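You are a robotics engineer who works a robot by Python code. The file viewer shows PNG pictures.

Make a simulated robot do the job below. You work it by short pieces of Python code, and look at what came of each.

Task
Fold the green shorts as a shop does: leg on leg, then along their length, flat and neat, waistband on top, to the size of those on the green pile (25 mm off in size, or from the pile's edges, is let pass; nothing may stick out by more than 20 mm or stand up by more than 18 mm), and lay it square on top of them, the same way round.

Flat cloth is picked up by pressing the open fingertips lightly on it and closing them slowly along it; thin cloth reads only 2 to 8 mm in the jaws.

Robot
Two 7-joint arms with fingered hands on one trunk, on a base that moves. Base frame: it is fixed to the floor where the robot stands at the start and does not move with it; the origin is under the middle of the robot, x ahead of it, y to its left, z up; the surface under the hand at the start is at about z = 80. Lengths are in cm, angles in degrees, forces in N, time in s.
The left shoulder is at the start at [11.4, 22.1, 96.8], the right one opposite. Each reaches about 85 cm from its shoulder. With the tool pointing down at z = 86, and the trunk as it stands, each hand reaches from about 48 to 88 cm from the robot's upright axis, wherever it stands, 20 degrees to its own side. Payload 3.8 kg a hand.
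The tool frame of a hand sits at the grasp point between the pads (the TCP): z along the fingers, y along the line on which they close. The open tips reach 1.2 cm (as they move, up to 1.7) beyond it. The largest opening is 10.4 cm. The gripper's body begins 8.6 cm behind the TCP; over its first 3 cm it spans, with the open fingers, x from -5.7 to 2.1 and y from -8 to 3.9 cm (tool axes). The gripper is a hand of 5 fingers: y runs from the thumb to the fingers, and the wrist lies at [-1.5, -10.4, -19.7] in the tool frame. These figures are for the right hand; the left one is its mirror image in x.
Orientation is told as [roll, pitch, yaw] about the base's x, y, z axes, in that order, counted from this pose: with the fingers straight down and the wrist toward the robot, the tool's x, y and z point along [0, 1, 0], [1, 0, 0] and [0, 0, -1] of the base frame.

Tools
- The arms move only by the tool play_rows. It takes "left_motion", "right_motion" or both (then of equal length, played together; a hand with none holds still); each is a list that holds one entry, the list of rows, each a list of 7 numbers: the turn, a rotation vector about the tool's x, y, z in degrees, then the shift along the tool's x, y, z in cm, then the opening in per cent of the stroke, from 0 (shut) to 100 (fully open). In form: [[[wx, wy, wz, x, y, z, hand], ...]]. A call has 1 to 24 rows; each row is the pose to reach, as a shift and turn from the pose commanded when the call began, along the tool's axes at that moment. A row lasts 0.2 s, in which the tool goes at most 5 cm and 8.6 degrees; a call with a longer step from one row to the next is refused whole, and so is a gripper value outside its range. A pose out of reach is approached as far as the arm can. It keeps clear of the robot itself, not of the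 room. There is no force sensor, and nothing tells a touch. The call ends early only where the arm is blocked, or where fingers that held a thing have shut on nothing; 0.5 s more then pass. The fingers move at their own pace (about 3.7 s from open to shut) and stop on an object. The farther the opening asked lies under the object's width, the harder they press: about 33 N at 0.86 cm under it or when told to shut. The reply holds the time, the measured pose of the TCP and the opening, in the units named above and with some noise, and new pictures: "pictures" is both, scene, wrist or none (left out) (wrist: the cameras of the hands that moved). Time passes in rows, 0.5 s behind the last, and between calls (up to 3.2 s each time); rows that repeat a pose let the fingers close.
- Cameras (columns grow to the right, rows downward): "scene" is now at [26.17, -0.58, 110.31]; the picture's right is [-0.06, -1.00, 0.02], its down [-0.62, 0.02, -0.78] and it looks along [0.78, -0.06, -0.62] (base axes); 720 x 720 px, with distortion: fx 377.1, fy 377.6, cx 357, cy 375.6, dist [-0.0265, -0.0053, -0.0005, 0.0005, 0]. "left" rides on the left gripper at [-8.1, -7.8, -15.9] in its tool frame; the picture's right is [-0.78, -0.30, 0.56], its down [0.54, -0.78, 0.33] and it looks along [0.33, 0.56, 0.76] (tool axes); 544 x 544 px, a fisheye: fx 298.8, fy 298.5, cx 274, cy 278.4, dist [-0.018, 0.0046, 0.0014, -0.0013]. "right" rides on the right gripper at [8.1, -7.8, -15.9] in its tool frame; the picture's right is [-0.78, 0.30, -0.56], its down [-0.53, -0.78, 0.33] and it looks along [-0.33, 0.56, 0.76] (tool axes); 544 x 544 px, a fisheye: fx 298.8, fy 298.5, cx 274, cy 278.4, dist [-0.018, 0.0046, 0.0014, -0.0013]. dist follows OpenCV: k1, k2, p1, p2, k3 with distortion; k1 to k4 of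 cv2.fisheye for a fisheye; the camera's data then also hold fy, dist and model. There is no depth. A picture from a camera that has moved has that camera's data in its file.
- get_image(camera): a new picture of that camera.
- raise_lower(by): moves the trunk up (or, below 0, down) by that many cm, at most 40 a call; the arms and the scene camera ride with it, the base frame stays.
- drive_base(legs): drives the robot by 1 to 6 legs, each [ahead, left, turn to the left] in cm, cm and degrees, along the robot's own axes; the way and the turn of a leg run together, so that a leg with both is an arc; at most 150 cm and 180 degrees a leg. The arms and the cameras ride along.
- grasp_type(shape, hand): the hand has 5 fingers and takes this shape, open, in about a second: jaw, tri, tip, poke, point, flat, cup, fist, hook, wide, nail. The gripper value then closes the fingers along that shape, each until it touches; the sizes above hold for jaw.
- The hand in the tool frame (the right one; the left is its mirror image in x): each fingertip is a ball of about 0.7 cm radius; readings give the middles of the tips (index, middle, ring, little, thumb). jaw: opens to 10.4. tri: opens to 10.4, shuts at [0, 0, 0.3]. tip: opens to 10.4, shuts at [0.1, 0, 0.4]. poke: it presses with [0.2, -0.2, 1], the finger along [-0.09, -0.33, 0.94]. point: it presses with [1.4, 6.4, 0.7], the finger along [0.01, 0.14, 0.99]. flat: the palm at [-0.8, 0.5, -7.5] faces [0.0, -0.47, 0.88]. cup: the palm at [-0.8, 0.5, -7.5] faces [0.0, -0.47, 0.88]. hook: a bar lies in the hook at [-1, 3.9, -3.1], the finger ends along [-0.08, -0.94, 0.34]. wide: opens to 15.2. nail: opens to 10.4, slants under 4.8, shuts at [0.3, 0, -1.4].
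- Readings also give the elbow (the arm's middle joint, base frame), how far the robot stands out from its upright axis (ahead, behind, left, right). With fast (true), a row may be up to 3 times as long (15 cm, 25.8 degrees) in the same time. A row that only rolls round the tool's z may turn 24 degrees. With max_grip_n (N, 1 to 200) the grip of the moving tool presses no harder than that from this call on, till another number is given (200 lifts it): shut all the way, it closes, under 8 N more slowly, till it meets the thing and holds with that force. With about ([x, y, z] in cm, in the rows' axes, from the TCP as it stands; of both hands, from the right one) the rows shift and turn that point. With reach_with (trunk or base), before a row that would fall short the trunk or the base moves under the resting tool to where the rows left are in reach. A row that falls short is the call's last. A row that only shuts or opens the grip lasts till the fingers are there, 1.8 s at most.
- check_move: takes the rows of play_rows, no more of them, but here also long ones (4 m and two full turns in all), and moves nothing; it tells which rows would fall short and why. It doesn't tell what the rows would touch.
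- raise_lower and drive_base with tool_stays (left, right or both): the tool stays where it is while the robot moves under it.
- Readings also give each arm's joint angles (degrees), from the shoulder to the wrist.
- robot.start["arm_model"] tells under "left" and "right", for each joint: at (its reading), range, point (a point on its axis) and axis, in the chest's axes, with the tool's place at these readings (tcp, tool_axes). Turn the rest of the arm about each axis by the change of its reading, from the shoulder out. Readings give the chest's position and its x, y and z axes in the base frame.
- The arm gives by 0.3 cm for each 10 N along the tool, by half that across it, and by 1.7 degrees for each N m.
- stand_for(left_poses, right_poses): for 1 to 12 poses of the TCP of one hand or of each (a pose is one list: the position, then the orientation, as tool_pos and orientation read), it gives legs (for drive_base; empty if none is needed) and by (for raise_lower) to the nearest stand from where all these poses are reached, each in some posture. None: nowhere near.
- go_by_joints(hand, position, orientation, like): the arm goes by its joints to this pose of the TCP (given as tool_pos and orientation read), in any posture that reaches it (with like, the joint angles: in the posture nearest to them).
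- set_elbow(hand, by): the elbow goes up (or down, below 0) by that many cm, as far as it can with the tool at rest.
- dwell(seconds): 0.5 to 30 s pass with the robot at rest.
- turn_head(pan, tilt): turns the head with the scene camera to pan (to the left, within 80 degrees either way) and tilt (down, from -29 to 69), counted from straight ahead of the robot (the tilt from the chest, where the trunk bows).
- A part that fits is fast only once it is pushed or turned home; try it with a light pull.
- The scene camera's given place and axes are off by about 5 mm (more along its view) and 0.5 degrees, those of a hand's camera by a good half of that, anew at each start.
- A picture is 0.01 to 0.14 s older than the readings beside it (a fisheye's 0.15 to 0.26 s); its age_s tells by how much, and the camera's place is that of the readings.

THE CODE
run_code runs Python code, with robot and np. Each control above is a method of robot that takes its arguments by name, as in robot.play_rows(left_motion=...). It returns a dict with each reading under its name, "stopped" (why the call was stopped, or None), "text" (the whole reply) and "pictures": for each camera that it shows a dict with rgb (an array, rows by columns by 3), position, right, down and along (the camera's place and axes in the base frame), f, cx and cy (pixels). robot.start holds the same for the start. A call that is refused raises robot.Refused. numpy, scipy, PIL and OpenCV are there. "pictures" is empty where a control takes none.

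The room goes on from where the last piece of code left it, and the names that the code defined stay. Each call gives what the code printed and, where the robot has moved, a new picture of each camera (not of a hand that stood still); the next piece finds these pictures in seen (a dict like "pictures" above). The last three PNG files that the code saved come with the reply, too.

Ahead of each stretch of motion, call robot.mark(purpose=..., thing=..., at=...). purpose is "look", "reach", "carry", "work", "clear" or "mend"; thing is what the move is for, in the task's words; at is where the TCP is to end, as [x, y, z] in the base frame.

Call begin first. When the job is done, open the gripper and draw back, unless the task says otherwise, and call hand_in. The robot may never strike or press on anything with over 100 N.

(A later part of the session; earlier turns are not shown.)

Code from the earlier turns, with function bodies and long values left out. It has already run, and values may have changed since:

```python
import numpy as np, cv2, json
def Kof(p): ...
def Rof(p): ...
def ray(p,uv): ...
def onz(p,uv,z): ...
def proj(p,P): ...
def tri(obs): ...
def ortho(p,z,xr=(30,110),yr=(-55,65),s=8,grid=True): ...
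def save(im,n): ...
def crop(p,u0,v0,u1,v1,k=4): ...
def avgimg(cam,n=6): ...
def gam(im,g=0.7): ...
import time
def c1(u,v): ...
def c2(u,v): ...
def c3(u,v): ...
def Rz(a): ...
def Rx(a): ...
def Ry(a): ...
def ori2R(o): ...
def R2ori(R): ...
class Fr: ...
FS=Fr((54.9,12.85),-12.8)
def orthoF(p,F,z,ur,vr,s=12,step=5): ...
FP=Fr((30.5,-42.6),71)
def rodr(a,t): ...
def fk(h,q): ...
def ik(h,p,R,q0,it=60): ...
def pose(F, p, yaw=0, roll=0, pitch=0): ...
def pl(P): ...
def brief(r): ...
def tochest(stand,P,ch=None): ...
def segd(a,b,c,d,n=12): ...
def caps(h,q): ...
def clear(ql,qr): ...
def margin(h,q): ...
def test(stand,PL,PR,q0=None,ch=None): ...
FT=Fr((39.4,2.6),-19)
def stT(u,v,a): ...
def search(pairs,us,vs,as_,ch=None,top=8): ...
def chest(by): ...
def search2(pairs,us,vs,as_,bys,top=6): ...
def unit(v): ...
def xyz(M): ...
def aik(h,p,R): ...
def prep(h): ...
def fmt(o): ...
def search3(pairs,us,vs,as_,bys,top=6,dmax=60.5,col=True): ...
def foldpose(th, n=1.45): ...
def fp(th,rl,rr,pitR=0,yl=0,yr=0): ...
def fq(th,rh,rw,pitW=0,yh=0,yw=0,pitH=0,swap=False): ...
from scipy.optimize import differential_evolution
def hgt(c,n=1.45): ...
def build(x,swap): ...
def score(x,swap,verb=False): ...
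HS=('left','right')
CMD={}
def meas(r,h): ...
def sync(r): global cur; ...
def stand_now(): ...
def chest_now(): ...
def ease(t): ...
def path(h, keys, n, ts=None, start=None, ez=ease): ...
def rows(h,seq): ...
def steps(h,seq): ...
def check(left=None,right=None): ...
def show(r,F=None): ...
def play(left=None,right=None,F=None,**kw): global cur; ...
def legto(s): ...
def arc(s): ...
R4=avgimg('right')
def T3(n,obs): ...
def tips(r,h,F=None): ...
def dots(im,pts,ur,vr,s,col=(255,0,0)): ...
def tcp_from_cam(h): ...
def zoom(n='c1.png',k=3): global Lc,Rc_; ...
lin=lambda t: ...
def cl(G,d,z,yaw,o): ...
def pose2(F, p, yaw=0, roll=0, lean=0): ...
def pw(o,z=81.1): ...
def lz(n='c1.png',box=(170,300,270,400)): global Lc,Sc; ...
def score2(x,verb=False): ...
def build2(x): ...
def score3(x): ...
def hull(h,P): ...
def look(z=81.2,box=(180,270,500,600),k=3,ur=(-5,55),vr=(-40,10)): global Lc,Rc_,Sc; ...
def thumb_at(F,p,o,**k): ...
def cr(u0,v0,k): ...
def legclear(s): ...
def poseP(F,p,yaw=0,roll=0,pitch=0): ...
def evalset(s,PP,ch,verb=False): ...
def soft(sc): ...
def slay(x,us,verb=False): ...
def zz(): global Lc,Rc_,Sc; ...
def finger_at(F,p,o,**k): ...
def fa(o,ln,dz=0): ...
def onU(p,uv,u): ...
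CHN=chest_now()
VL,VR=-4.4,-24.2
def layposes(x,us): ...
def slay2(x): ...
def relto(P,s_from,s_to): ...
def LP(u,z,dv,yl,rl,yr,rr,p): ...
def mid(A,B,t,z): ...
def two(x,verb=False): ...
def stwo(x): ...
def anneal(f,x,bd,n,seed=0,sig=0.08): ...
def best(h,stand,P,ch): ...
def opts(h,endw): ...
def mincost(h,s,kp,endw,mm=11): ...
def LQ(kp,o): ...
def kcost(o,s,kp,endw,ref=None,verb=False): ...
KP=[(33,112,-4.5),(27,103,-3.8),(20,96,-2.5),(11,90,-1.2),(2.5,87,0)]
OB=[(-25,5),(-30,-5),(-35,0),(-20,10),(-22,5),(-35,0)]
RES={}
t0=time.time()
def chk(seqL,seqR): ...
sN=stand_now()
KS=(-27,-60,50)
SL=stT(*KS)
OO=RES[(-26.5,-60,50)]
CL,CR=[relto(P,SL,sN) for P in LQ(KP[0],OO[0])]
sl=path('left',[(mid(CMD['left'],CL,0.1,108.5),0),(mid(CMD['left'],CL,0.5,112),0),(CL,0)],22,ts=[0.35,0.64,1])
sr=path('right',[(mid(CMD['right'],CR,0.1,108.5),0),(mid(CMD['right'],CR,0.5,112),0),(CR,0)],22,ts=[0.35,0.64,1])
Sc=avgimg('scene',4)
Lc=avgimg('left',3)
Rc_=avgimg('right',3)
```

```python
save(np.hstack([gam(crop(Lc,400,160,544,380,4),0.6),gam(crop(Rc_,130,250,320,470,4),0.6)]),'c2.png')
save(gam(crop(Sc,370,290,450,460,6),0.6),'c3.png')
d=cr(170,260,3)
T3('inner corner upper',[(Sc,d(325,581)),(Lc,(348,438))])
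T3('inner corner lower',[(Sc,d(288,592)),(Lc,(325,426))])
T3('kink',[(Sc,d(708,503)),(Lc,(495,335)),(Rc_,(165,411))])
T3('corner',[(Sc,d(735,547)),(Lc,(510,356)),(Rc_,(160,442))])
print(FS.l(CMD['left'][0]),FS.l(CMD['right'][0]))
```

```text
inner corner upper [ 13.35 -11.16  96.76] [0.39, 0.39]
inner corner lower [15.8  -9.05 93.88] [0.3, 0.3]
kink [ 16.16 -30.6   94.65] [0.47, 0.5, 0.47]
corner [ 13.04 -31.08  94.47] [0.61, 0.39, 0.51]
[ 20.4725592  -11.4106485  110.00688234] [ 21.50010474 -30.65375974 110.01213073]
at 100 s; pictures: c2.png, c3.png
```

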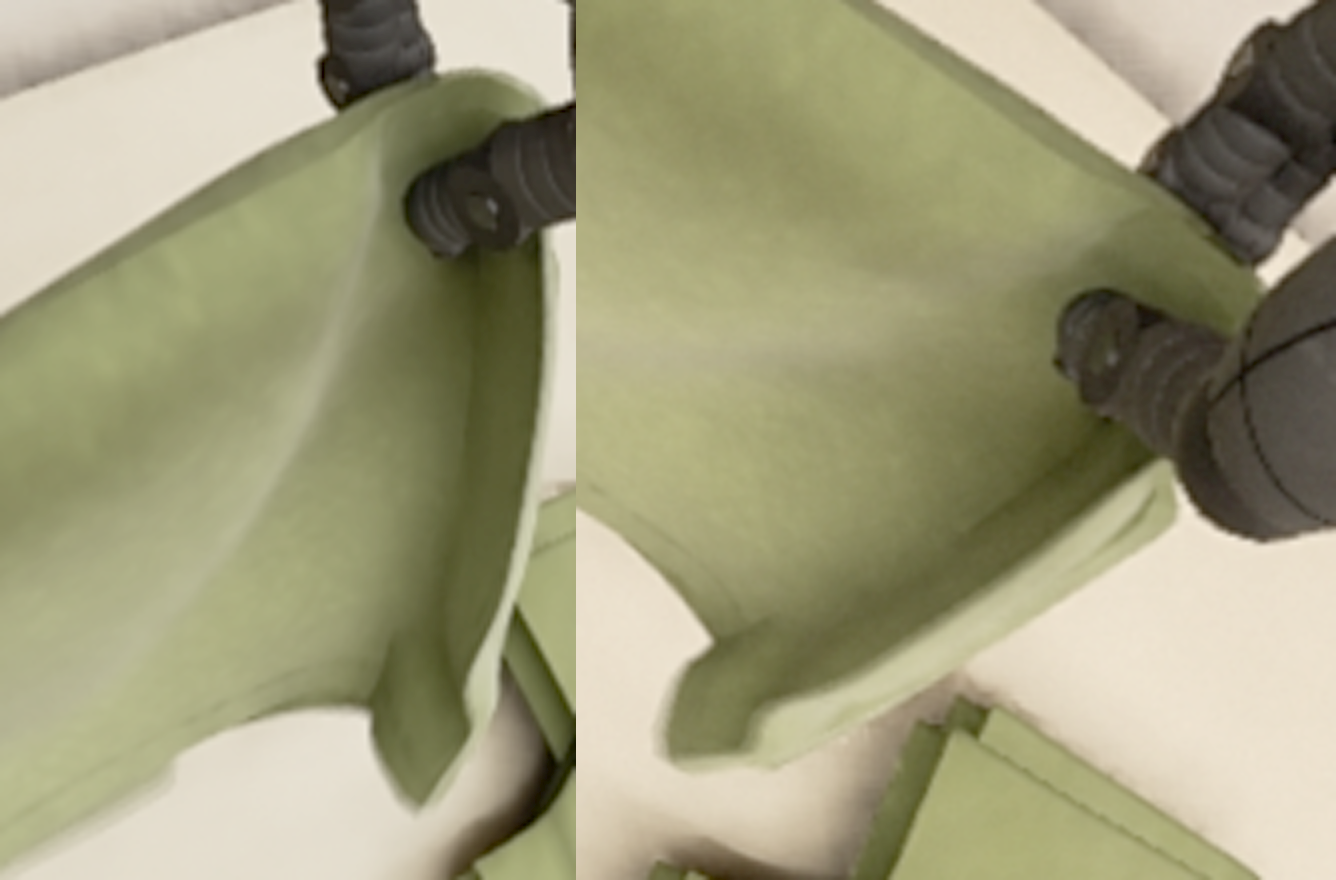

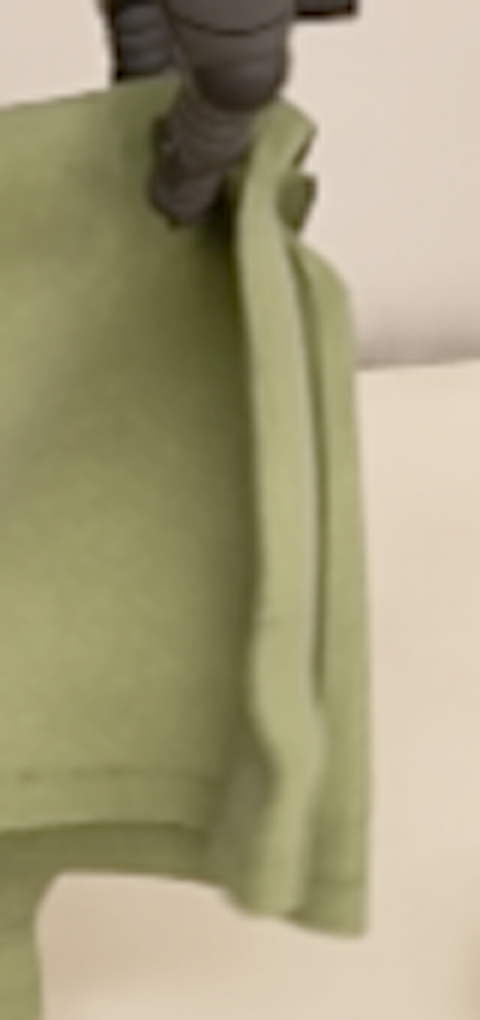

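```python
KP=[(35,111.5,-5.5),(34,105,-5.5),(29,100.5,-5.5),(19,96,-5.5),(11,89,-5.5),(2.8,87,0)]
t0=time.time();RES2={}
for k in ((-23.5,-56,46),(-25,-58,50),(-27,-60,50)):
    s=stT(*k);ref=None;out=[];print(k,round(legclear(s),1))
    for i in range(5,-1,-1):
        w=[0,0,1,1,0.5,0.5][i]
        o=differential_evolution(kcost,OB,args=(s,KP[i],w,ref),maxiter=25,popsize=8,seed=1,polish=False).x;kcost(o,s,KP[i],w,ref,True);ref=o;out.append(o)
    RES2[k]=out[::-1]
print(time.time()-t0)
```

```text
(-23.5, -56, 46) 3.7
   (2.8, 87, 0) [-21. -15.  -0.  -0. -21.  -8.]  13/6  14/6 d 2.5 e 7 c 14.4 [ 100.   83. -126.  119. -148.   20. -156.]
   (11, 89, -5.5) [ -3. -18.  -3.  -3. -22.  -9.]  15/2  14/6 d 1.6 e 14 c 11.8 [  96.   67. -117.  102. -136.   19. -157.]
   (19, 96, -5.5) [ -3. -17. -13.  -3. -21. -22.]  18/2  15/6 d 1.7 e 13 c 11.9 [  80.   63.  -91.   99. -138.   20. -156.]
   (29, 100.5, -5.5) [ -3. -21. -32.  -3. -21. -33.]  20/6  14/6 d 1.7 e 12 c 9.2 [  68.   47.  -70.   86. -145.   19. -158.]
   (34, 105, -5.5) [ -3. -21. -32.  -3. -22. -34.]  23/6  14/6 d 1.6 e 16 c 7.7 [  81.   39.  -79.   77. -139.   20. -157.]
   (35, 111.5, -5.5) [ -3. -15. -23.  -3. -21. -33.]  27/6  14/6 d 1.6 e 14 c 7.8 [  99.   38.  -95.   75. -124.   19. -157.]
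(-25, -58, 50) 3.6
   (2.8, 87, 0) [-20. -14.  -1.  -1. -20.  -7.]  13/6  13/7 d 1.9 e 9 c 14.4 [ 106.   85. -131.  116. -142.   20. -158.]
   (11, 89, -5.5) [ -3. -16.  -2.  -6. -21. -12.]  13/2  14/7 d 1.7 e 14 c 12.4 [  81.   72. -100.  101. -138.   19. -158.]
   (19, 96, -5.5) [ -3. -18. -16.  -4. -21. -23.]  17/6  14/6 d 1.7 e 16 c 12.0 [  74.   65.  -84.   97. -138.   19. -157.]
   (29, 100.5, -5.5) [ -3. -18. -22.  -3. -21. -29.]  23/6  14/7 d 1.7 e 17 c 9.3 [  79.   49.  -82.   82. -137.   19. -158.]
   (34, 105, -5.5) [ -3. -16. -18.  -4. -21. -28.]  29/2  14/6 d 1.8 e 17 c 7.9 [  93.   40.  -95.   72. -127.   19. -157.]
   (35, 111.5, -5.5) [ -2. -15. -18.  -4. -21. -32.]  29/2  13/6 d 2.3 e 15 c 8.0 [ 100.   40.  -97.   72. -121.   19. -157.]
(-27, -60, 50) 3.9
   (2.8, 87, 0) [ -5. -24.  -0.  -3. -21.  -8.]  13/6  14/6 d 3.0 e 10 c 12.1 [  95.   81. -119.  111. -144.   19. -155.]
   (11, 89, -5.5) [ -4. -22.  -7.  -6. -21.  -8.]  14/2  13/6 d 1.7 e 13 c 12.4 [  97.   64. -118.   94. -132.   19. -156.]
   (19, 96, -5.5) [ -3. -22. -26.  -7. -22. -25.]  14/2  14/6 d 1.7 e 16 c 12.5 [  67.   60.  -74.   91. -142.   19. -156.]
   (29, 100.5, -5.5) [ -3. -22. -32.  -8. -21. -32.]  22/2  14/6 d 1.7 e 18 c 9.7 [  70.   44.  -70.   75. -142.   19. -158.]
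   (34, 105, -5.5) [ -4. -22. -32.  -8. -22. -31.]  28/2  14/6 d 1.7 e 18 c 9.8 [  85.   35.  -83.   64. -133.   19. -158.]
   (35, 111.5, -5.5) [ -4. -22. -31.  -9. -21. -31.]  30/2  14/7 d 1.7 e 17 c 10.1 [  98.   34.  -95.   62. -120.   20. -157.]
46.007471323013306
at 100 s; pictures: none, as the robot has not moved
```

```python
KS=(-26.3,-59,50);SL=stT(*KS);print(legclear(SL))
OO=[np.array(o,float) for o in ([-3,-21,-27,-6,-21,-32],[-3,-21,-28,-6,-21,-30],[-3,-21,-28,-5,-21,-30],[-3,-21,-21,-5,-21,-24],[-4,-21,-5,-6,-21,-10],[-7,-24,-1,-3,-21,-8])]
for kp,o in zip(KP,OO): kcost(o,SL,kp,0,None,True)
sN=stand_now()
PP=[[relto(P,SL,sN) for P in LQ(kp,o)] for kp,o in zip(KP,OO)]
seq={}
for j,h in enumerate(HS):
    keys=[mid(CMD[h],PP[0][j],0.5,112),PP[0][j]]
    for a,b in zip(PP,PP[1:]):
        for t in (0.25,0.5,0.75,1): keys.append(mid(a[j],b[j],t,a[j][0][2]+(b[j][0][2]-a[j][0][2])*t))
    seq[h]=[(p,R,0) for p,R in keys]
res=chk(seq['left'],seq['right']);print(res)
sl=path('left',[(mid(CMD['left'],PP[0][0],0.45,112),0),(PP[0][0],0)],14);sr=path('right',[(mid(CMD['right'],PP[0][1],0.45,112),0),(PP[0][1],0)],14)
check(sl,sr)
if res==['every row is in reach']:
    r=play(sl,sr,pictures='none')
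    r=robot.turn_head(pan=-70,tilt=48);cur=r
```

```text
3.9991736607929127
   (35, 111.5, -5.5) [ -3. -21. -27.  -6. -21. -32.]  29/6  11/6 d 1.9 e 16 c 8.6 [ 102.   37. -101.   66. -118.   17. -158.]
   (34, 105, -5.5) [ -3. -21. -28.  -6. -21. -30.]  28/2  12/7 d 1.6 e 18 c 8.4 [  88.   38.  -88.   67. -127.   18. -160.]
   (29, 100.5, -5.5) [ -3. -21. -28.  -5. -21. -30.]  23/2  12/6 d 1.6 e 17 c 8.1 [  78.   47.  -80.   77. -137.   17. -158.]
   (19, 96, -5.5) [ -3. -21. -21.  -5. -21. -24.]  15/2  12/7 d 1.7 e 16 c 8.2 [  72.   63.  -81.   92. -136.   18. -159.]
   (11, 89, -5.5) [ -4. -21.  -5.  -6. -21. -10.]  14/2  13/6 d 1.9 e 13 c 8.9 [  94.   68. -114.   97. -136.   18. -154.]
   (2.8, 87, 0) [ -7. -24.  -1.  -3. -21.  -8.]  12/6  15/6 d 3.0 e 9 c 9.6 [  87.   84. -111.  114. -145.   21. -155.]
['every row is in reach']
steps {'left': (np.float64(2.7), 2.6), 'right': (np.float64(2.7), 2.9)}
every row is in reach
left fingertips at the last pose, as now bent (base frame): [[68.7, -31.5, 112.0], [68.8, -29.7, 111.4], [64.7, -25.9, 116.0], [64.7, -24.6, 116.1], [67.0, -30.8, 111.2]]
right fingertips at the last pose, as now bent (base frame): [[69.5, -50.3, 112.2], [68.8, -51.2, 112.4], [63.9, -50.4, 117.5], [63.3, -51.3, 118.0], [68.0, -50.0, 111.5]]
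model m/d/e 22/1/19 22/1/20 23/1/20 25/0/20 26/0/19 27/0/19 25/0/18 24/0/18 23/0/18 23/1/18 22/1/18 22/1/18 22/1/18 21/1/19
t 105.6 stopped None base [17.97, 10.34, -38.2] chest [17.55, 11.07, 121.26]
left F [ 22.06 -39.6  111.4 ] err [-0.05 -0.13 -0.1 ] rot err [ 0.4  0.  -0.2] w 0.48 q [87.9, 9.1, -79.4, 81.9, 14.1, -94.6, 101.0]
right F [ 26.98 -58.69 111.73] err [-0.15 -0.07  0.23] rot err [-0.1 -0.   0. ] w 0.52 q [93.6, 37.2, -86.5, 66.4, -119.1, 21.9, -166.5]
["left joints allow a turn about the tool's z of: [170.0, -70.0]", "right joints allow a turn about the tool's z of: [0.0, 0.0]"]
at 108 s; pictures: scene, right, left
```

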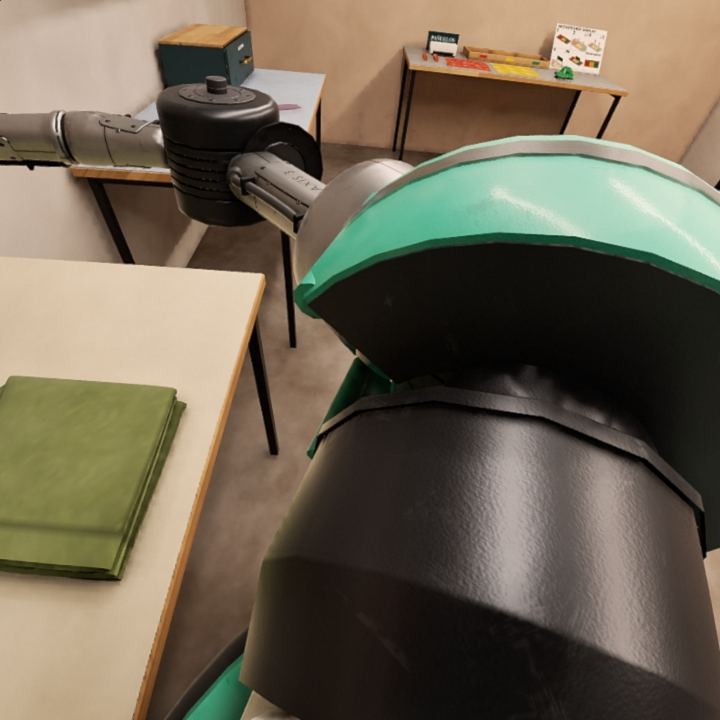

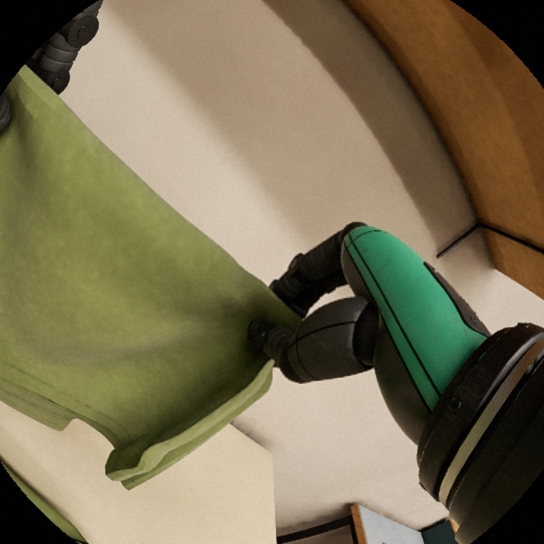

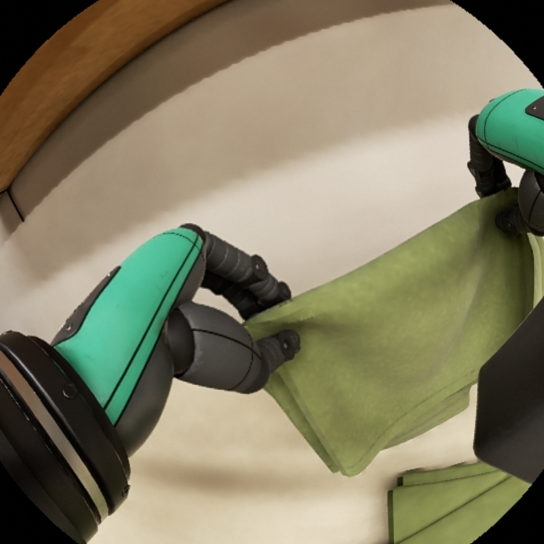

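```python
S6=avgimg('scene',3);print('leg',FT.l(onz(S6,[(274,454)],0)).round(1),'other table leg',FT.l(onz(S6,[(292,347)],0)).round(1))
a=orthoF(R4,FT,0,(-130,30),(-160,40),s=4,step=20)
sN=stand_now();w=arc(SL);print(w)
def along(t):
    th=np.radians(w[2]*t);V=np.array([[np.sin(th),-(1-np.cos(th))],[1-np.cos(th),np.sin(th)]])/th
    d=Rz(sN[2])[:2,:2]@V@(np.array(w[:2])*t);return (sN[0]+d[0],sN[1]+d[1],sN[2]+w[2]*t)
for t in (0.01,0.25,0.5,0.75,0.9,1):
    s=along(t);P=FT.l(np.array([[25,20,0],[15,30,0],[-34,30,0],[-34,-30,0],[15,-30,0],[25,-20,0]])@Rz(s[2]).T+[s[0],s[1],0])
    cv2.polylines(a,[np.int32(np.c_[(40-P[:,1])*4,(30-P[:,0])*4])],True,(255,255,0),1)
    print(t,FT.l([s[0],s[1],0]).round(1),round(legclear(s),1),[FT.l(relto(CMD[h],sN,s)[0]).round(0).tolist() for h in HS])
save(a,'c1.png')
```

```text
leg [[  4.1 -80.5   0. ]] other table leg [[   4.6 -139.3    0. ]]
[-20.37, -59.85, 69.2]
0.01 [-23.2  -0.2   0. ] 44.7 [[37.0, -22.0, 112.0], [45.0, -40.0, 112.0]]
0.25 [-30.5 -13.4   0. ] 38.3 [[34.0, -17.0, 111.0], [46.0, -32.0, 111.0]]
0.5 [-33.8 -28.8   0. ] 27.8 [[29.0, -13.0, 112.0], [45.0, -24.0, 112.0]]
0.75 [-32.3 -44.5   0. ] 16.7 [[23.0, -11.0, 111.0], [41.0, -17.0, 111.0]]
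0.9 [-29.2 -53.4   0. ] 9.4 [[19.0, -10.0, 112.0], [38.0, -13.0, 112.0]]
1 [-26.3 -59.    0. ] 4.0 [[16.0, -11.0, 112.0], [36.0, -11.0, 112.0]]
at 108 s; pictures: c1.png
```

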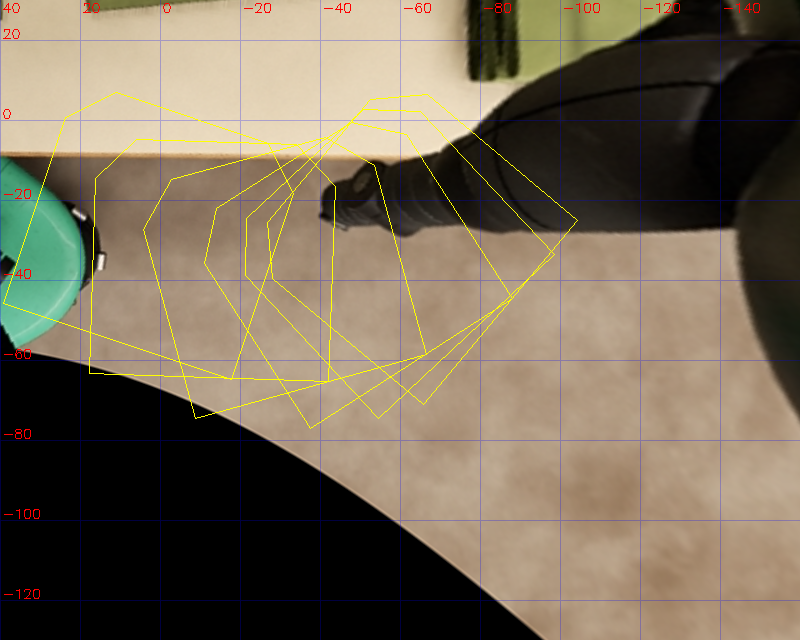

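```python
r=robot.turn_head(pan=-18,tilt=42)
r=robot.drive_base(legs=[arc(SL)]);sync(r);show(r,FP);print(FT.l([*stand_now()[:2],0]),stand_now()[2]+19,legclear(stand_now()))
```

```text
t 113.7 stopped None base [-4.27, -43.19, 31.4] chest [-4.77, -43.33, 121.28]
left F [ 36.85  -9.85 111.44] err [0. 0. 0.] rot err [0. 0. 0.] w 0.41 q [87.9, 9.2, -79.3, 82.0, 14.2, -94.6, 101.0]
right F [ 36.92 -29.56 111.78] err [0. 0. 0.] rot err [0. 0. 0.] w 0.37 q [93.6, 37.1, -86.5, 66.5, -119.4, 22.0, -166.2]
[-26.3830304  -57.51285688   0.        ] 50.4 5.036077822854075
at 114 s; pictures: scene, right, left
```

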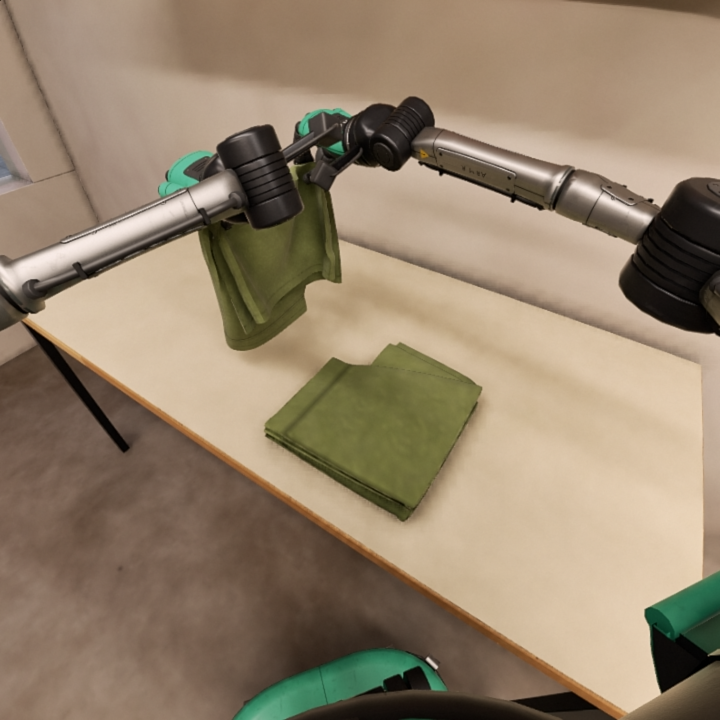

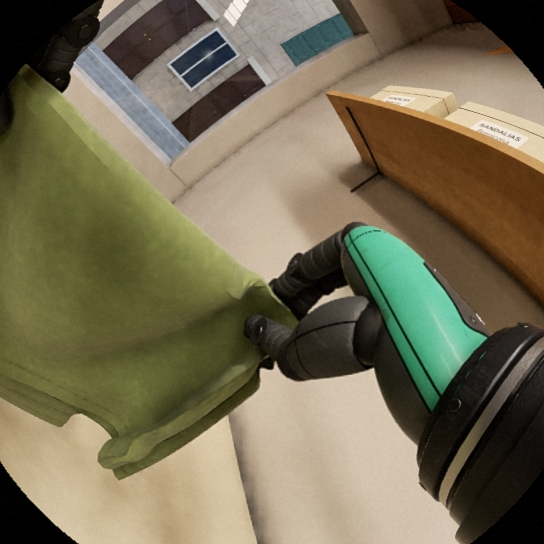

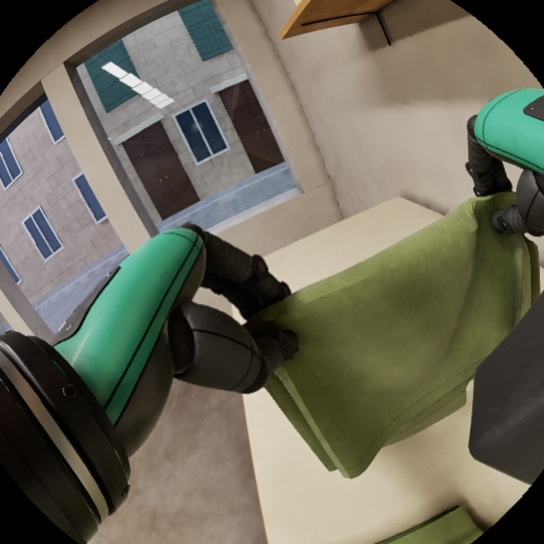

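```python
S7=robot.get_image(camera='scene')['pictures']['scene'];L7=seen['left'];R7=seen['right']
save(np.hstack([orthoF(S7,FP,84.2,(-6,34),(-38,6),s=16),orthoF(S6,FP,84.2,(-6,34),(-38,6),s=16)]),'c1.png')
save(np.hstack([gam(crop(S7,180,140,370,370,3),0.6),gam(crop(R7,80,250,330,480,3),0.6)]),'c2.png')
for h in HS: print(cur[h+'_fingertips'])
sN=stand_now();CHN=chest_now()
for kp,o in zip(KP,OO): kcost(o,sN,kp,0,None,True)
PP=[LQ(kp,o) for kp,o in zip(KP,OO)];seq={}
for j,h in enumerate(HS):
    keys=[]
    for a,b in zip(PP,PP[1:]):
        for t in (0.25,0.5,0.75,1): keys.append(mid(a[j],b[j],t,a[j][0][2]+(b[j][0][2]-a[j][0][2])*t))
    seq[h]=[(p,R,0) for p,R in keys]
print(chk(seq['left'],seq['right']))
```

```text
[[-1.17, 1.13, 0.49], [0.94, 1.02, 0.37], [2.52, -0.54, -6.63], [3.71, -0.59, -7.09], [-0.31, -0.59, 0.05]]
[[0.6, 1.54, 0.6], [-0.88, 0.34, 0.11], [-2.47, -0.4, -6.54], [-3.65, -0.6, -6.99], [1.01, -0.21, 0.09]]
   (35, 111.5, -5.5) [ -3. -21. -27.  -6. -21. -32.]  28/6  13/6 d 1.9 e 16 c 8.6 [ 100.   41.  -97.   72. -122.   19. -156.]
   (34, 105, -5.5) [ -3. -21. -28.  -6. -21. -30.]  27/6  13/6 d 1.6 e 17 c 8.4 [  89.   42.  -89.   72. -131.   19. -155.]
   (29, 100.5, -5.5) [ -3. -21. -28.  -5. -21. -30.]  21/2  12/6 d 1.6 e 17 c 8.1 [  77.   51.  -81.   82. -140.   18. -154.]
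   (19, 96, -5.5) [ -3. -21. -21.  -5. -21. -24.]  14/6  12/6 d 1.7 e 15 c 8.2 [  71.   66.  -81.   96. -138.   17. -158.]
   (11, 89, -5.5) [ -4. -21.  -5.  -6. -21. -10.]  12/2  13/7 d 1.9 e 12 c 8.9 [  87.   72. -107.   99. -135.   19. -159.]
   (2.8, 87, 0) [ -7. -24.  -1.  -3. -21.  -8.]  11/2  13/6 d 3.0 e 1 c 9.6 [ 107.   86. -133.  116. -148.   19. -153.]
['every row is in reach']
at 116 s; pictures: scene, c1.png, c2.png
```

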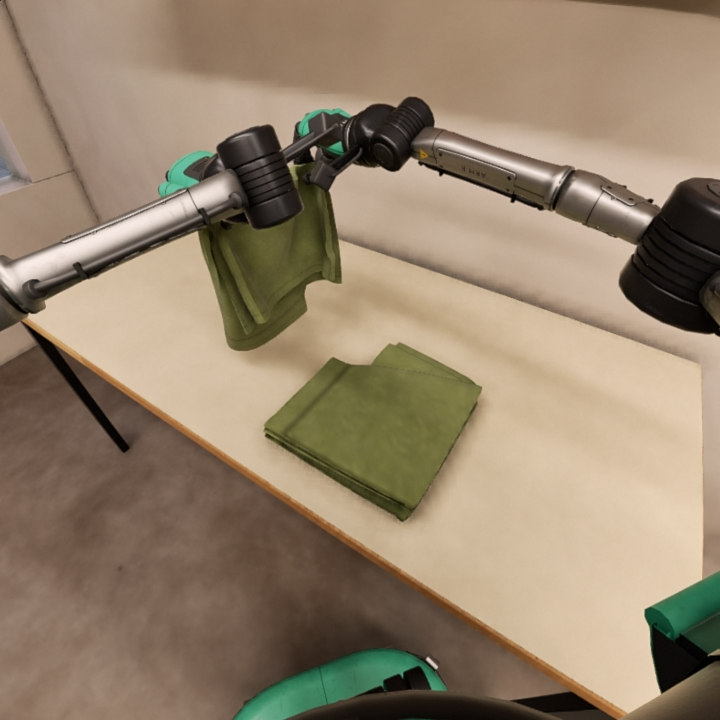

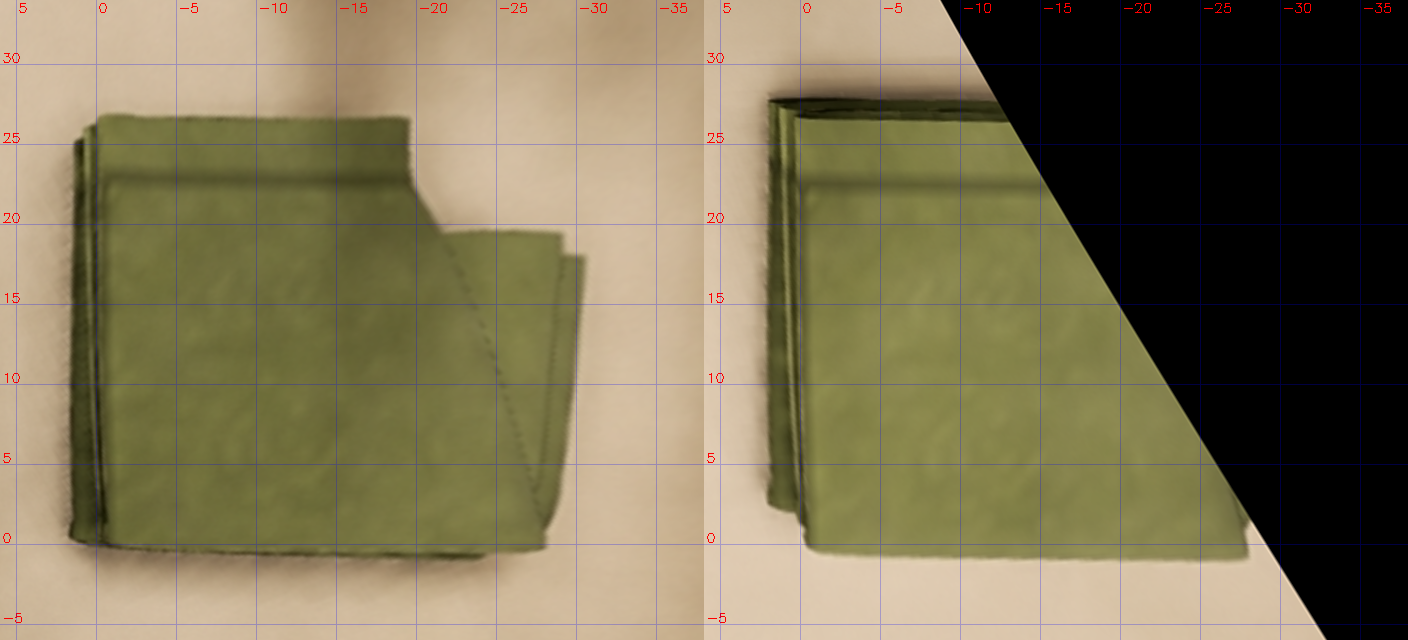

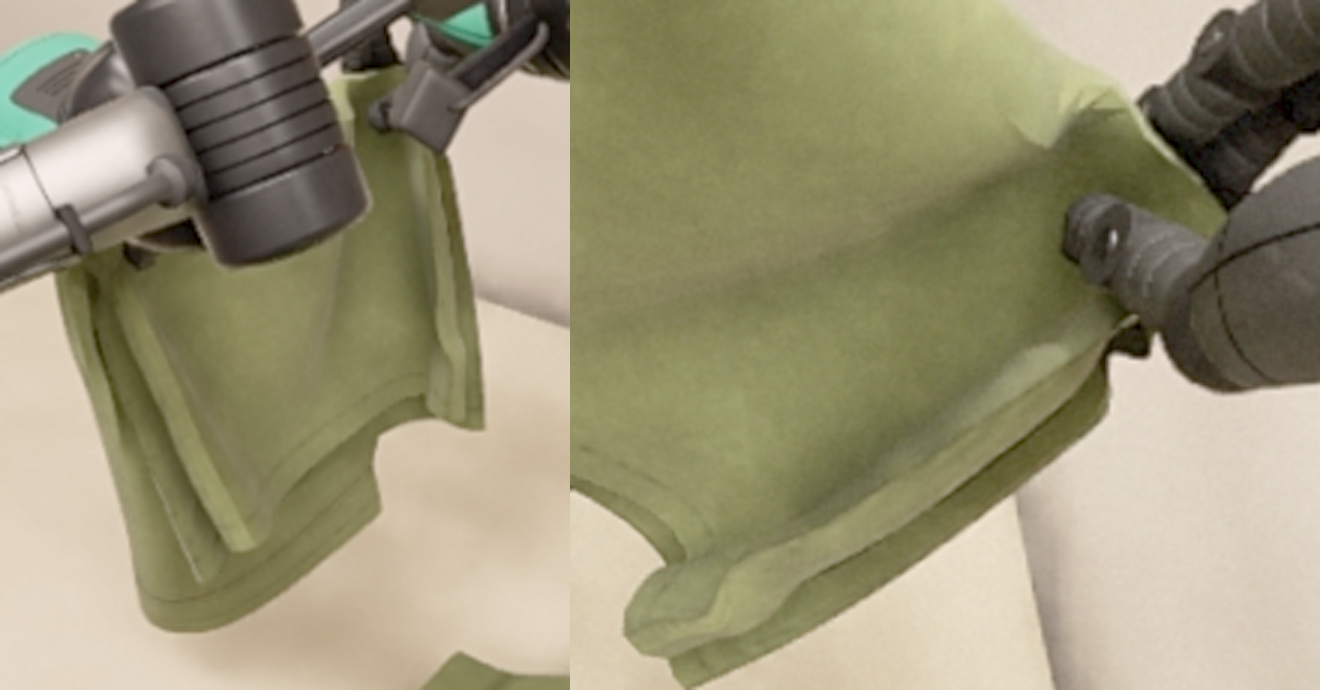

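```python
VL,VR=-4.5,-24.0
PP=[LQ(kp,o) for kp,o in zip(KP,OO)]
sl,sr=[path(h,[(PP[1][j],0),(PP[2][j],0)],12,ts=[0.52,1]) for j,h in enumerate(HS)]
r=play(sl,sr,F=FP,pictures='both')
S8=r['pictures']['scene'];save(gam(crop(S8,190,190,500,500,3),0.6),'c1.png')
```

```text
t 119.1 stopped None base [-4.27, -43.2, 31.4] chest [-4.73, -43.39, 121.2]
left F [ 28.97 -10.02 100.6 ] err [-0.03 -0.02  0.1 ] rot err [ 0.1 -0.1 -0.1] w 0.41 q [77.6, 3.3, -87.8, 84.5, 4.8, -99.8, 112.5]
right F [ 28.92 -29.47 100.57] err [-0.08  0.03  0.07] rot err [ 0.1 -0.1 -0.3] w 0.33 q [79.7, 51.3, -84.2, 82.7, -143.1, 17.4, -148.6]
["left joints allow a turn about the tool's z of: [110.0, -80.0]", "right joints allow a turn about the tool's z of: [10.0, 0.0]"]
at 119 s; pictures: scene, right, left, c1.png
```

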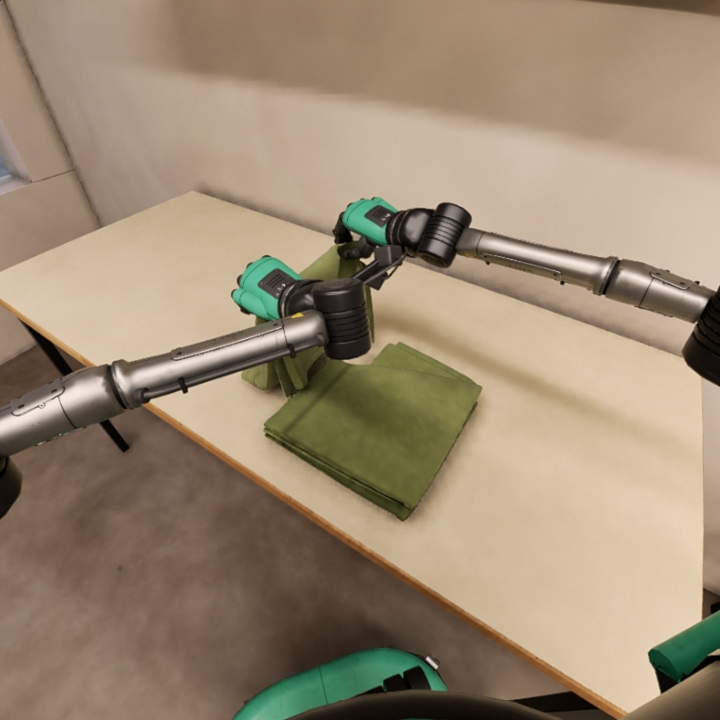

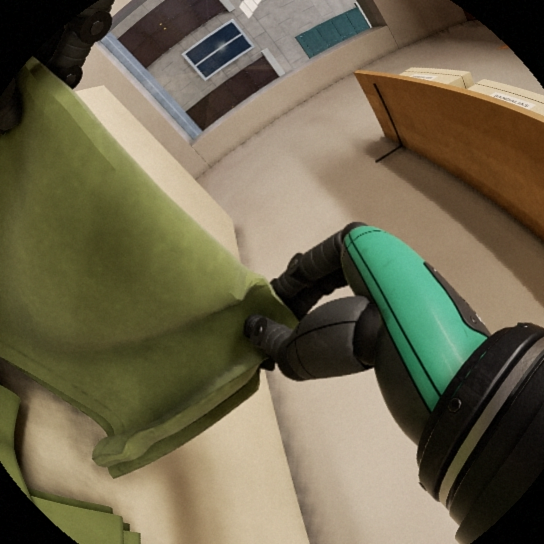

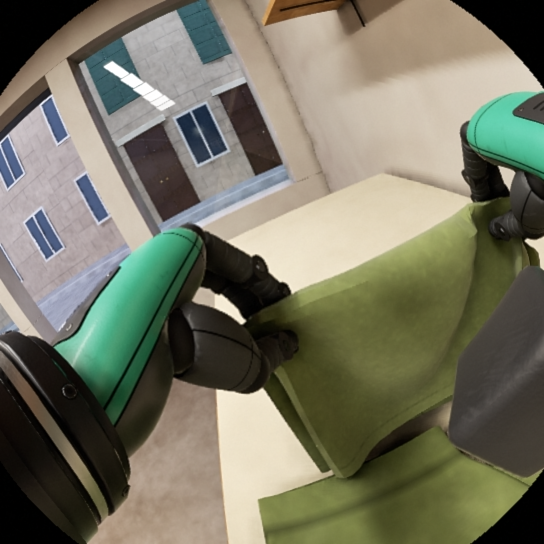

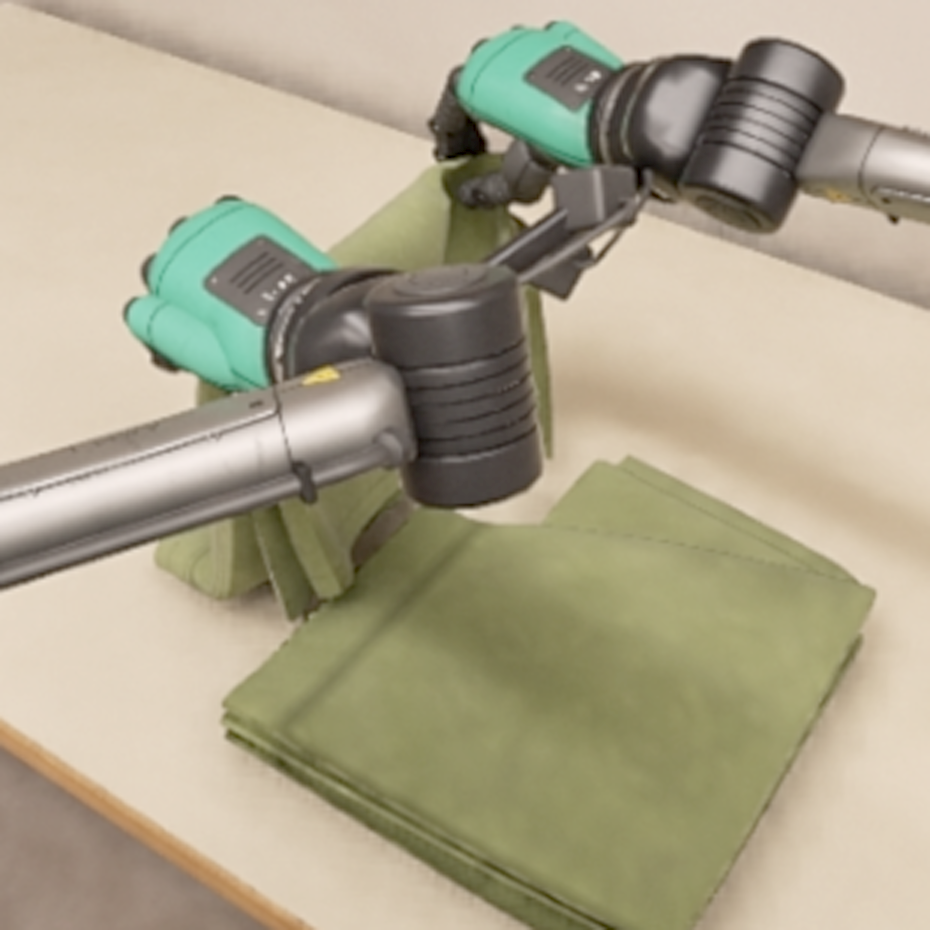

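```python
M=LQ((25.5,98,-5.5),(OO[2]*0.65+OO[3]*0.35))
sl,sr=[path(h,[(M[j],0),(PP[3][j],0)],10,ts=[0.4,1]) for j,h in enumerate(HS)]
r=play(sl,sr,F=FP,pictures='both')
S8=r['pictures']['scene'];save(gam(crop(S8,190,220,500,530,3),0.6),'c1.png')
```

```text
t 122.0 stopped None base [-4.27, -43.2, 31.4] chest [-4.76, -43.43, 121.27]
left F [18.94 -9.98 96.06] err [-0.06  0.02  0.06] rot err [ 0.3 -0.3  0. ] w 0.41 q [71.5, -5.9, -89.3, 83.9, 5.9, -106.4, 119.0]
right F [ 18.9  -29.47  96.12] err [-0.1   0.03  0.12] rot err [-0.1 -0.4  0. ] w 0.3 q [76.3, 67.0, -87.3, 96.4, -142.5, 16.1, -150.9]
["left joints allow a turn about the tool's z of: [130.0, -60.0]", "right joints allow a turn about the tool's z of: [20.0, 0.0]"]
at 122 s; pictures: scene, right, left, c1.png
```

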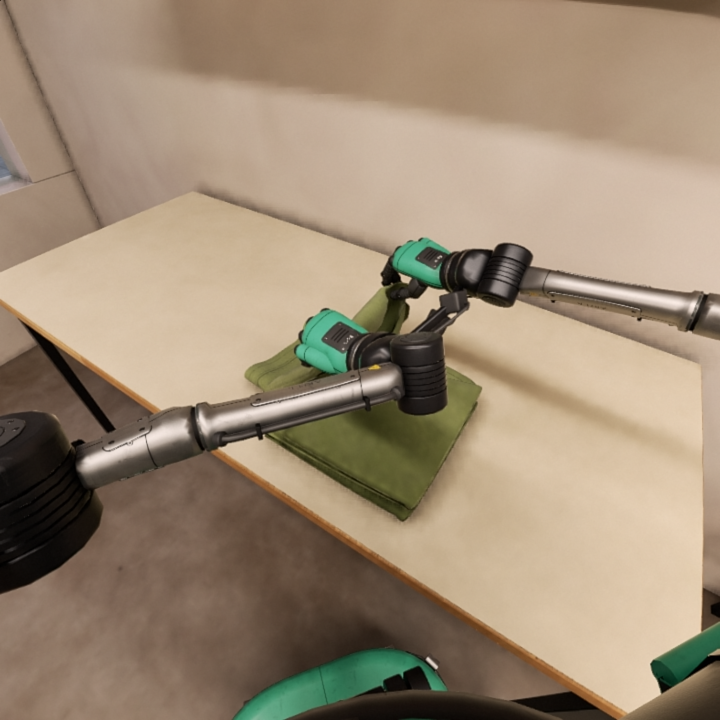

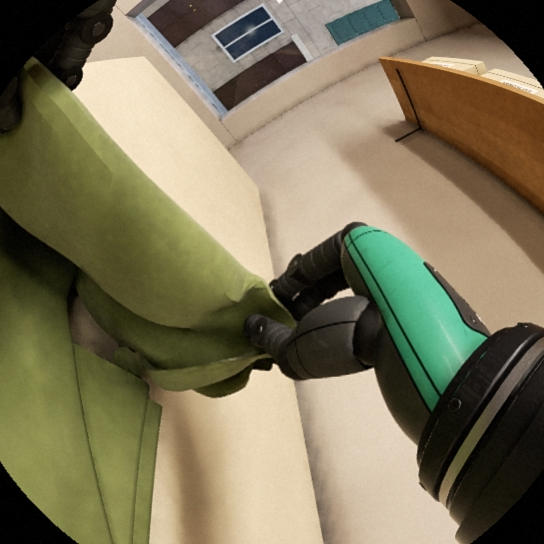

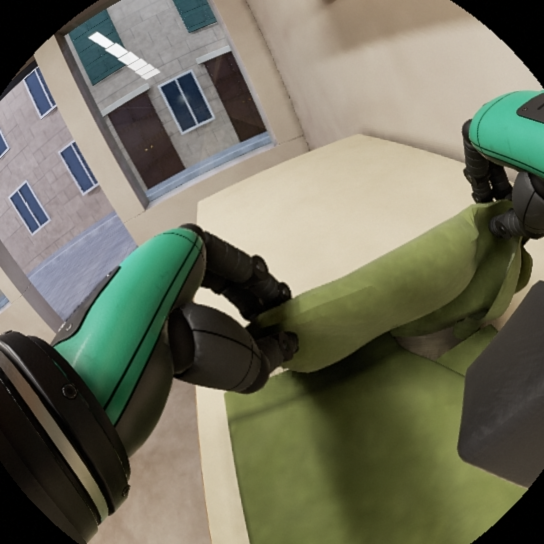

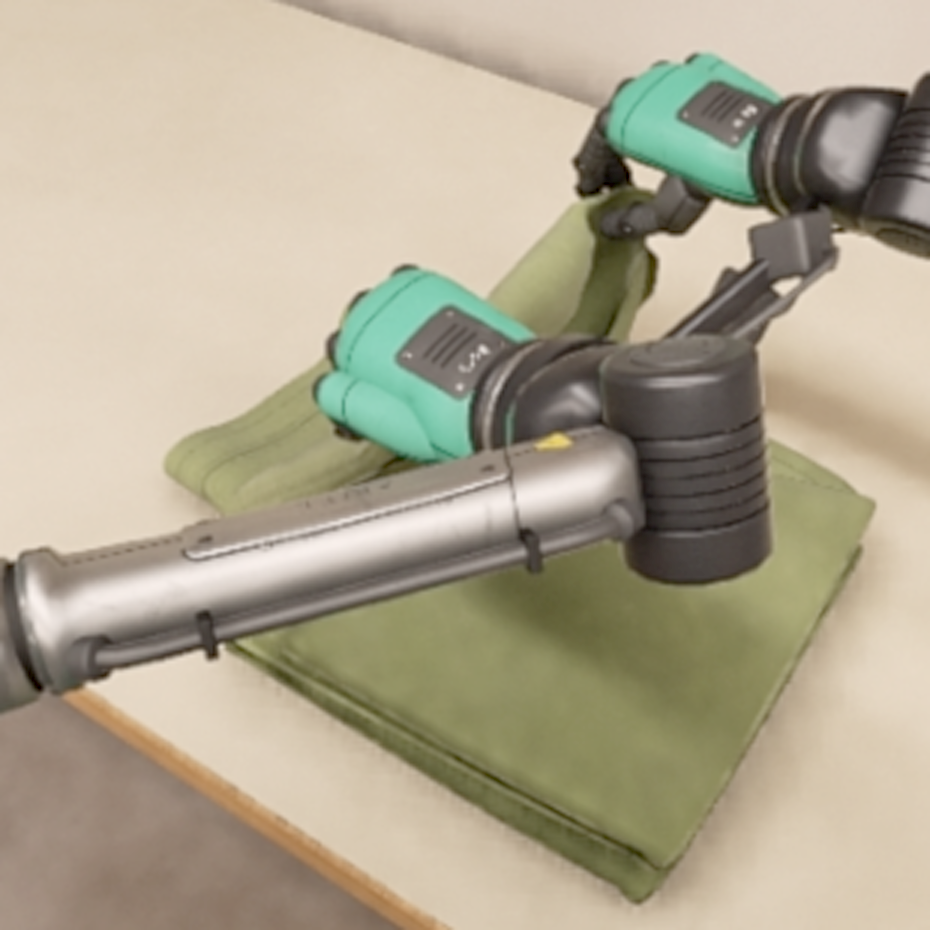

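```python
R8=robot.get_image(camera='right')['pictures']['right'];L8=robot.get_image(camera='left')['pictures']['left']
save(np.hstack([gam(crop(R8,50,250,300,450,4),0.55)]),'c1.png');save(gam(crop(L8,370,190,544,380,5),0.55),'c2.png')
def T3P(n,obs): X,e=tri(obs);print(n,FP.l(X).round(2),e)
print(FP.l(onz(R8,[(149,398),(161,406),(74,345)],83.6)).round(1))
```

```text
[[ 17.8 -29.5  83.6]
 [ 17.5 -30.8  83.6]
 [ 19.  -21.8  83.6]]
at 125 s; pictures: c1.png, c2.png
```

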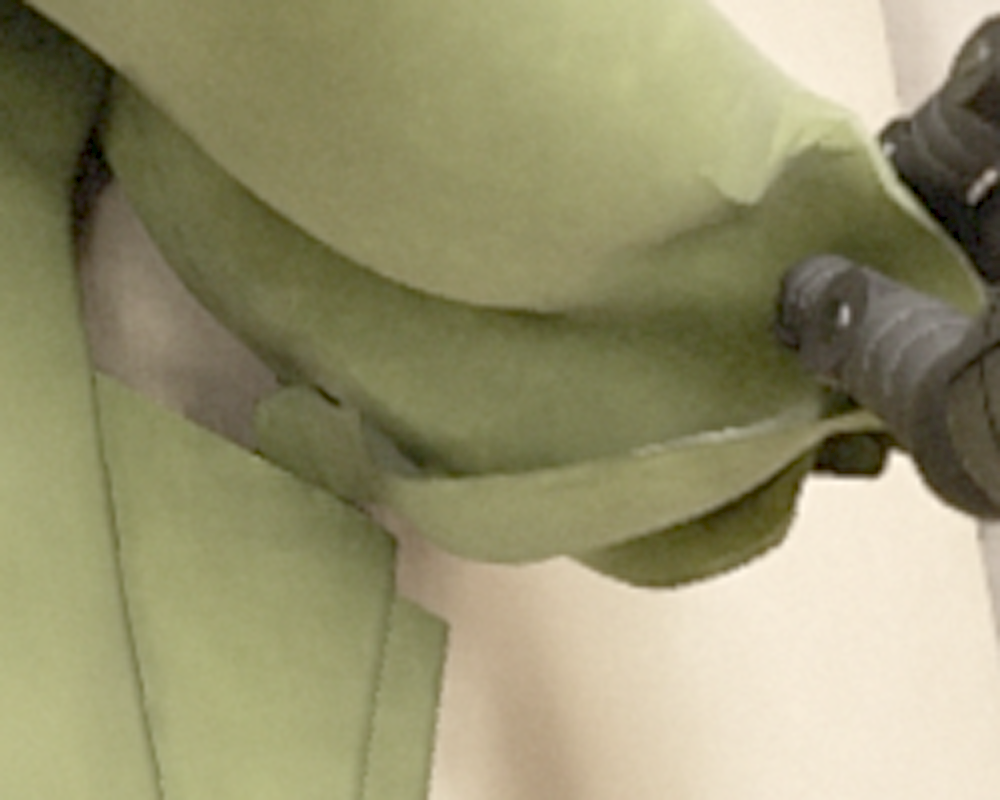

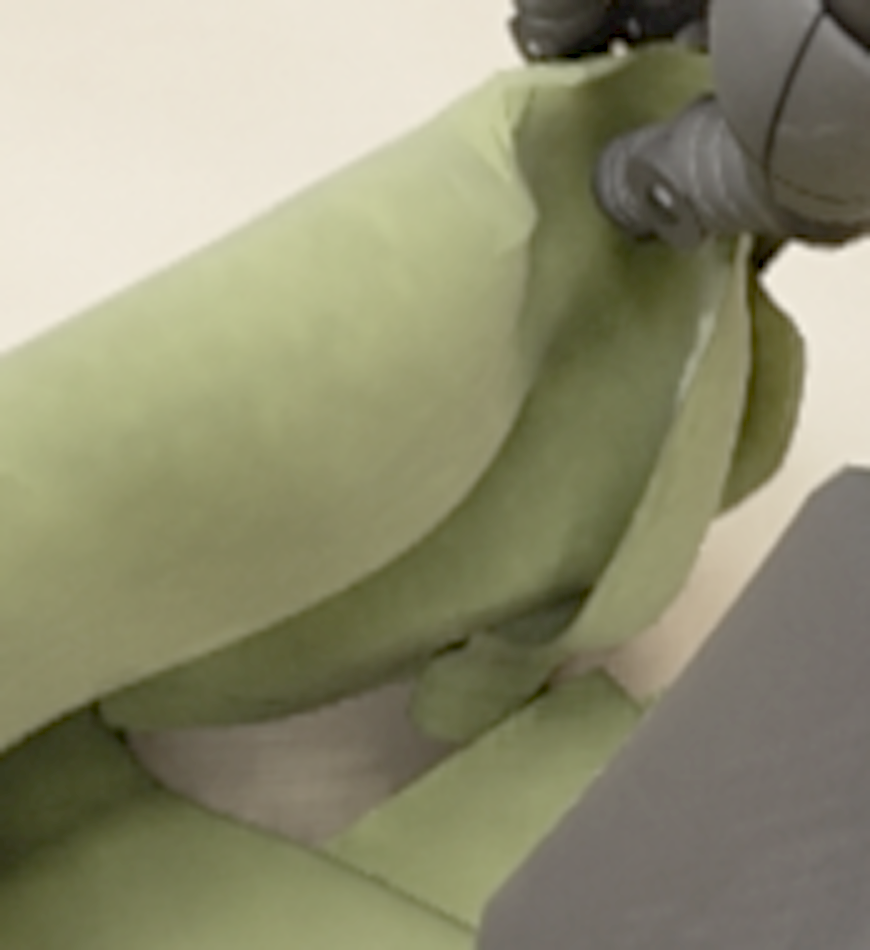

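```python
KP2=[(19.5,97.5,-10.5),(13.5,89,-10.5),(8.5,87.5,-5.5),(3,87,0)];O2=[];ref=OO[3]
OB=[(-30,5),(-35,-5),(-35,5),(-25,10),(-25,5),(-35,0)]
for kp in KP2:
    o=differential_evolution(kcost,OB,args=(sN,kp,0.5,ref),maxiter=30,popsize=8,seed=1,polish=False).x;kcost(o,sN,kp,0.5,ref,True);O2.append(o);ref=o
PP2=[(CMD['left'],CMD['right'])]+[LQ(kp,o) for kp,o in zip(KP2,O2)]
for j,h in enumerate(HS):
    keys=[]
    for a,b in zip(PP2,PP2[1:]):
        for t in (0.25,0.5,0.75,1): keys.append(mid(a[j],b[j],t,a[j][0][2]+(b[j][0][2]-a[j][0][2])*t))
    seq[h]=[(p,R,0) for p,R in keys]
print(chk(seq['left'],seq['right']))
```

```text
(19.5, 97.5, -10.5) [ -3. -30. -21. -10. -25. -22.]  14/2  14/6 d 3.3 e 15 c 14.4 [  74.   63.  -81.   88. -139.   19. -156.]
   (13.5, 89, -10.5) [ -4. -35.  -2.  -9. -25.  -7.]  14/2  14/7 d 4.3 e 13 c 18.7 [  90.   64. -109.   88. -135.   20. -157.]
   (8.5, 87.5, -5.5) [ -4. -28.  -1.  -2. -25.  -4.]  14/2  14/6 d 3.3 e 11 c 13.8 [ 108.   69. -132.  101. -137.   19. -157.]
   (3, 87, 0) [ -3. -27.   5.  -1. -23.  -6.]  14/2  14/7 d 4.0 e 8 c 13.2 [ 107.   85. -132.  116. -146.   22. -158.]
['every row is in reach']
at 125 s; pictures: scene
```

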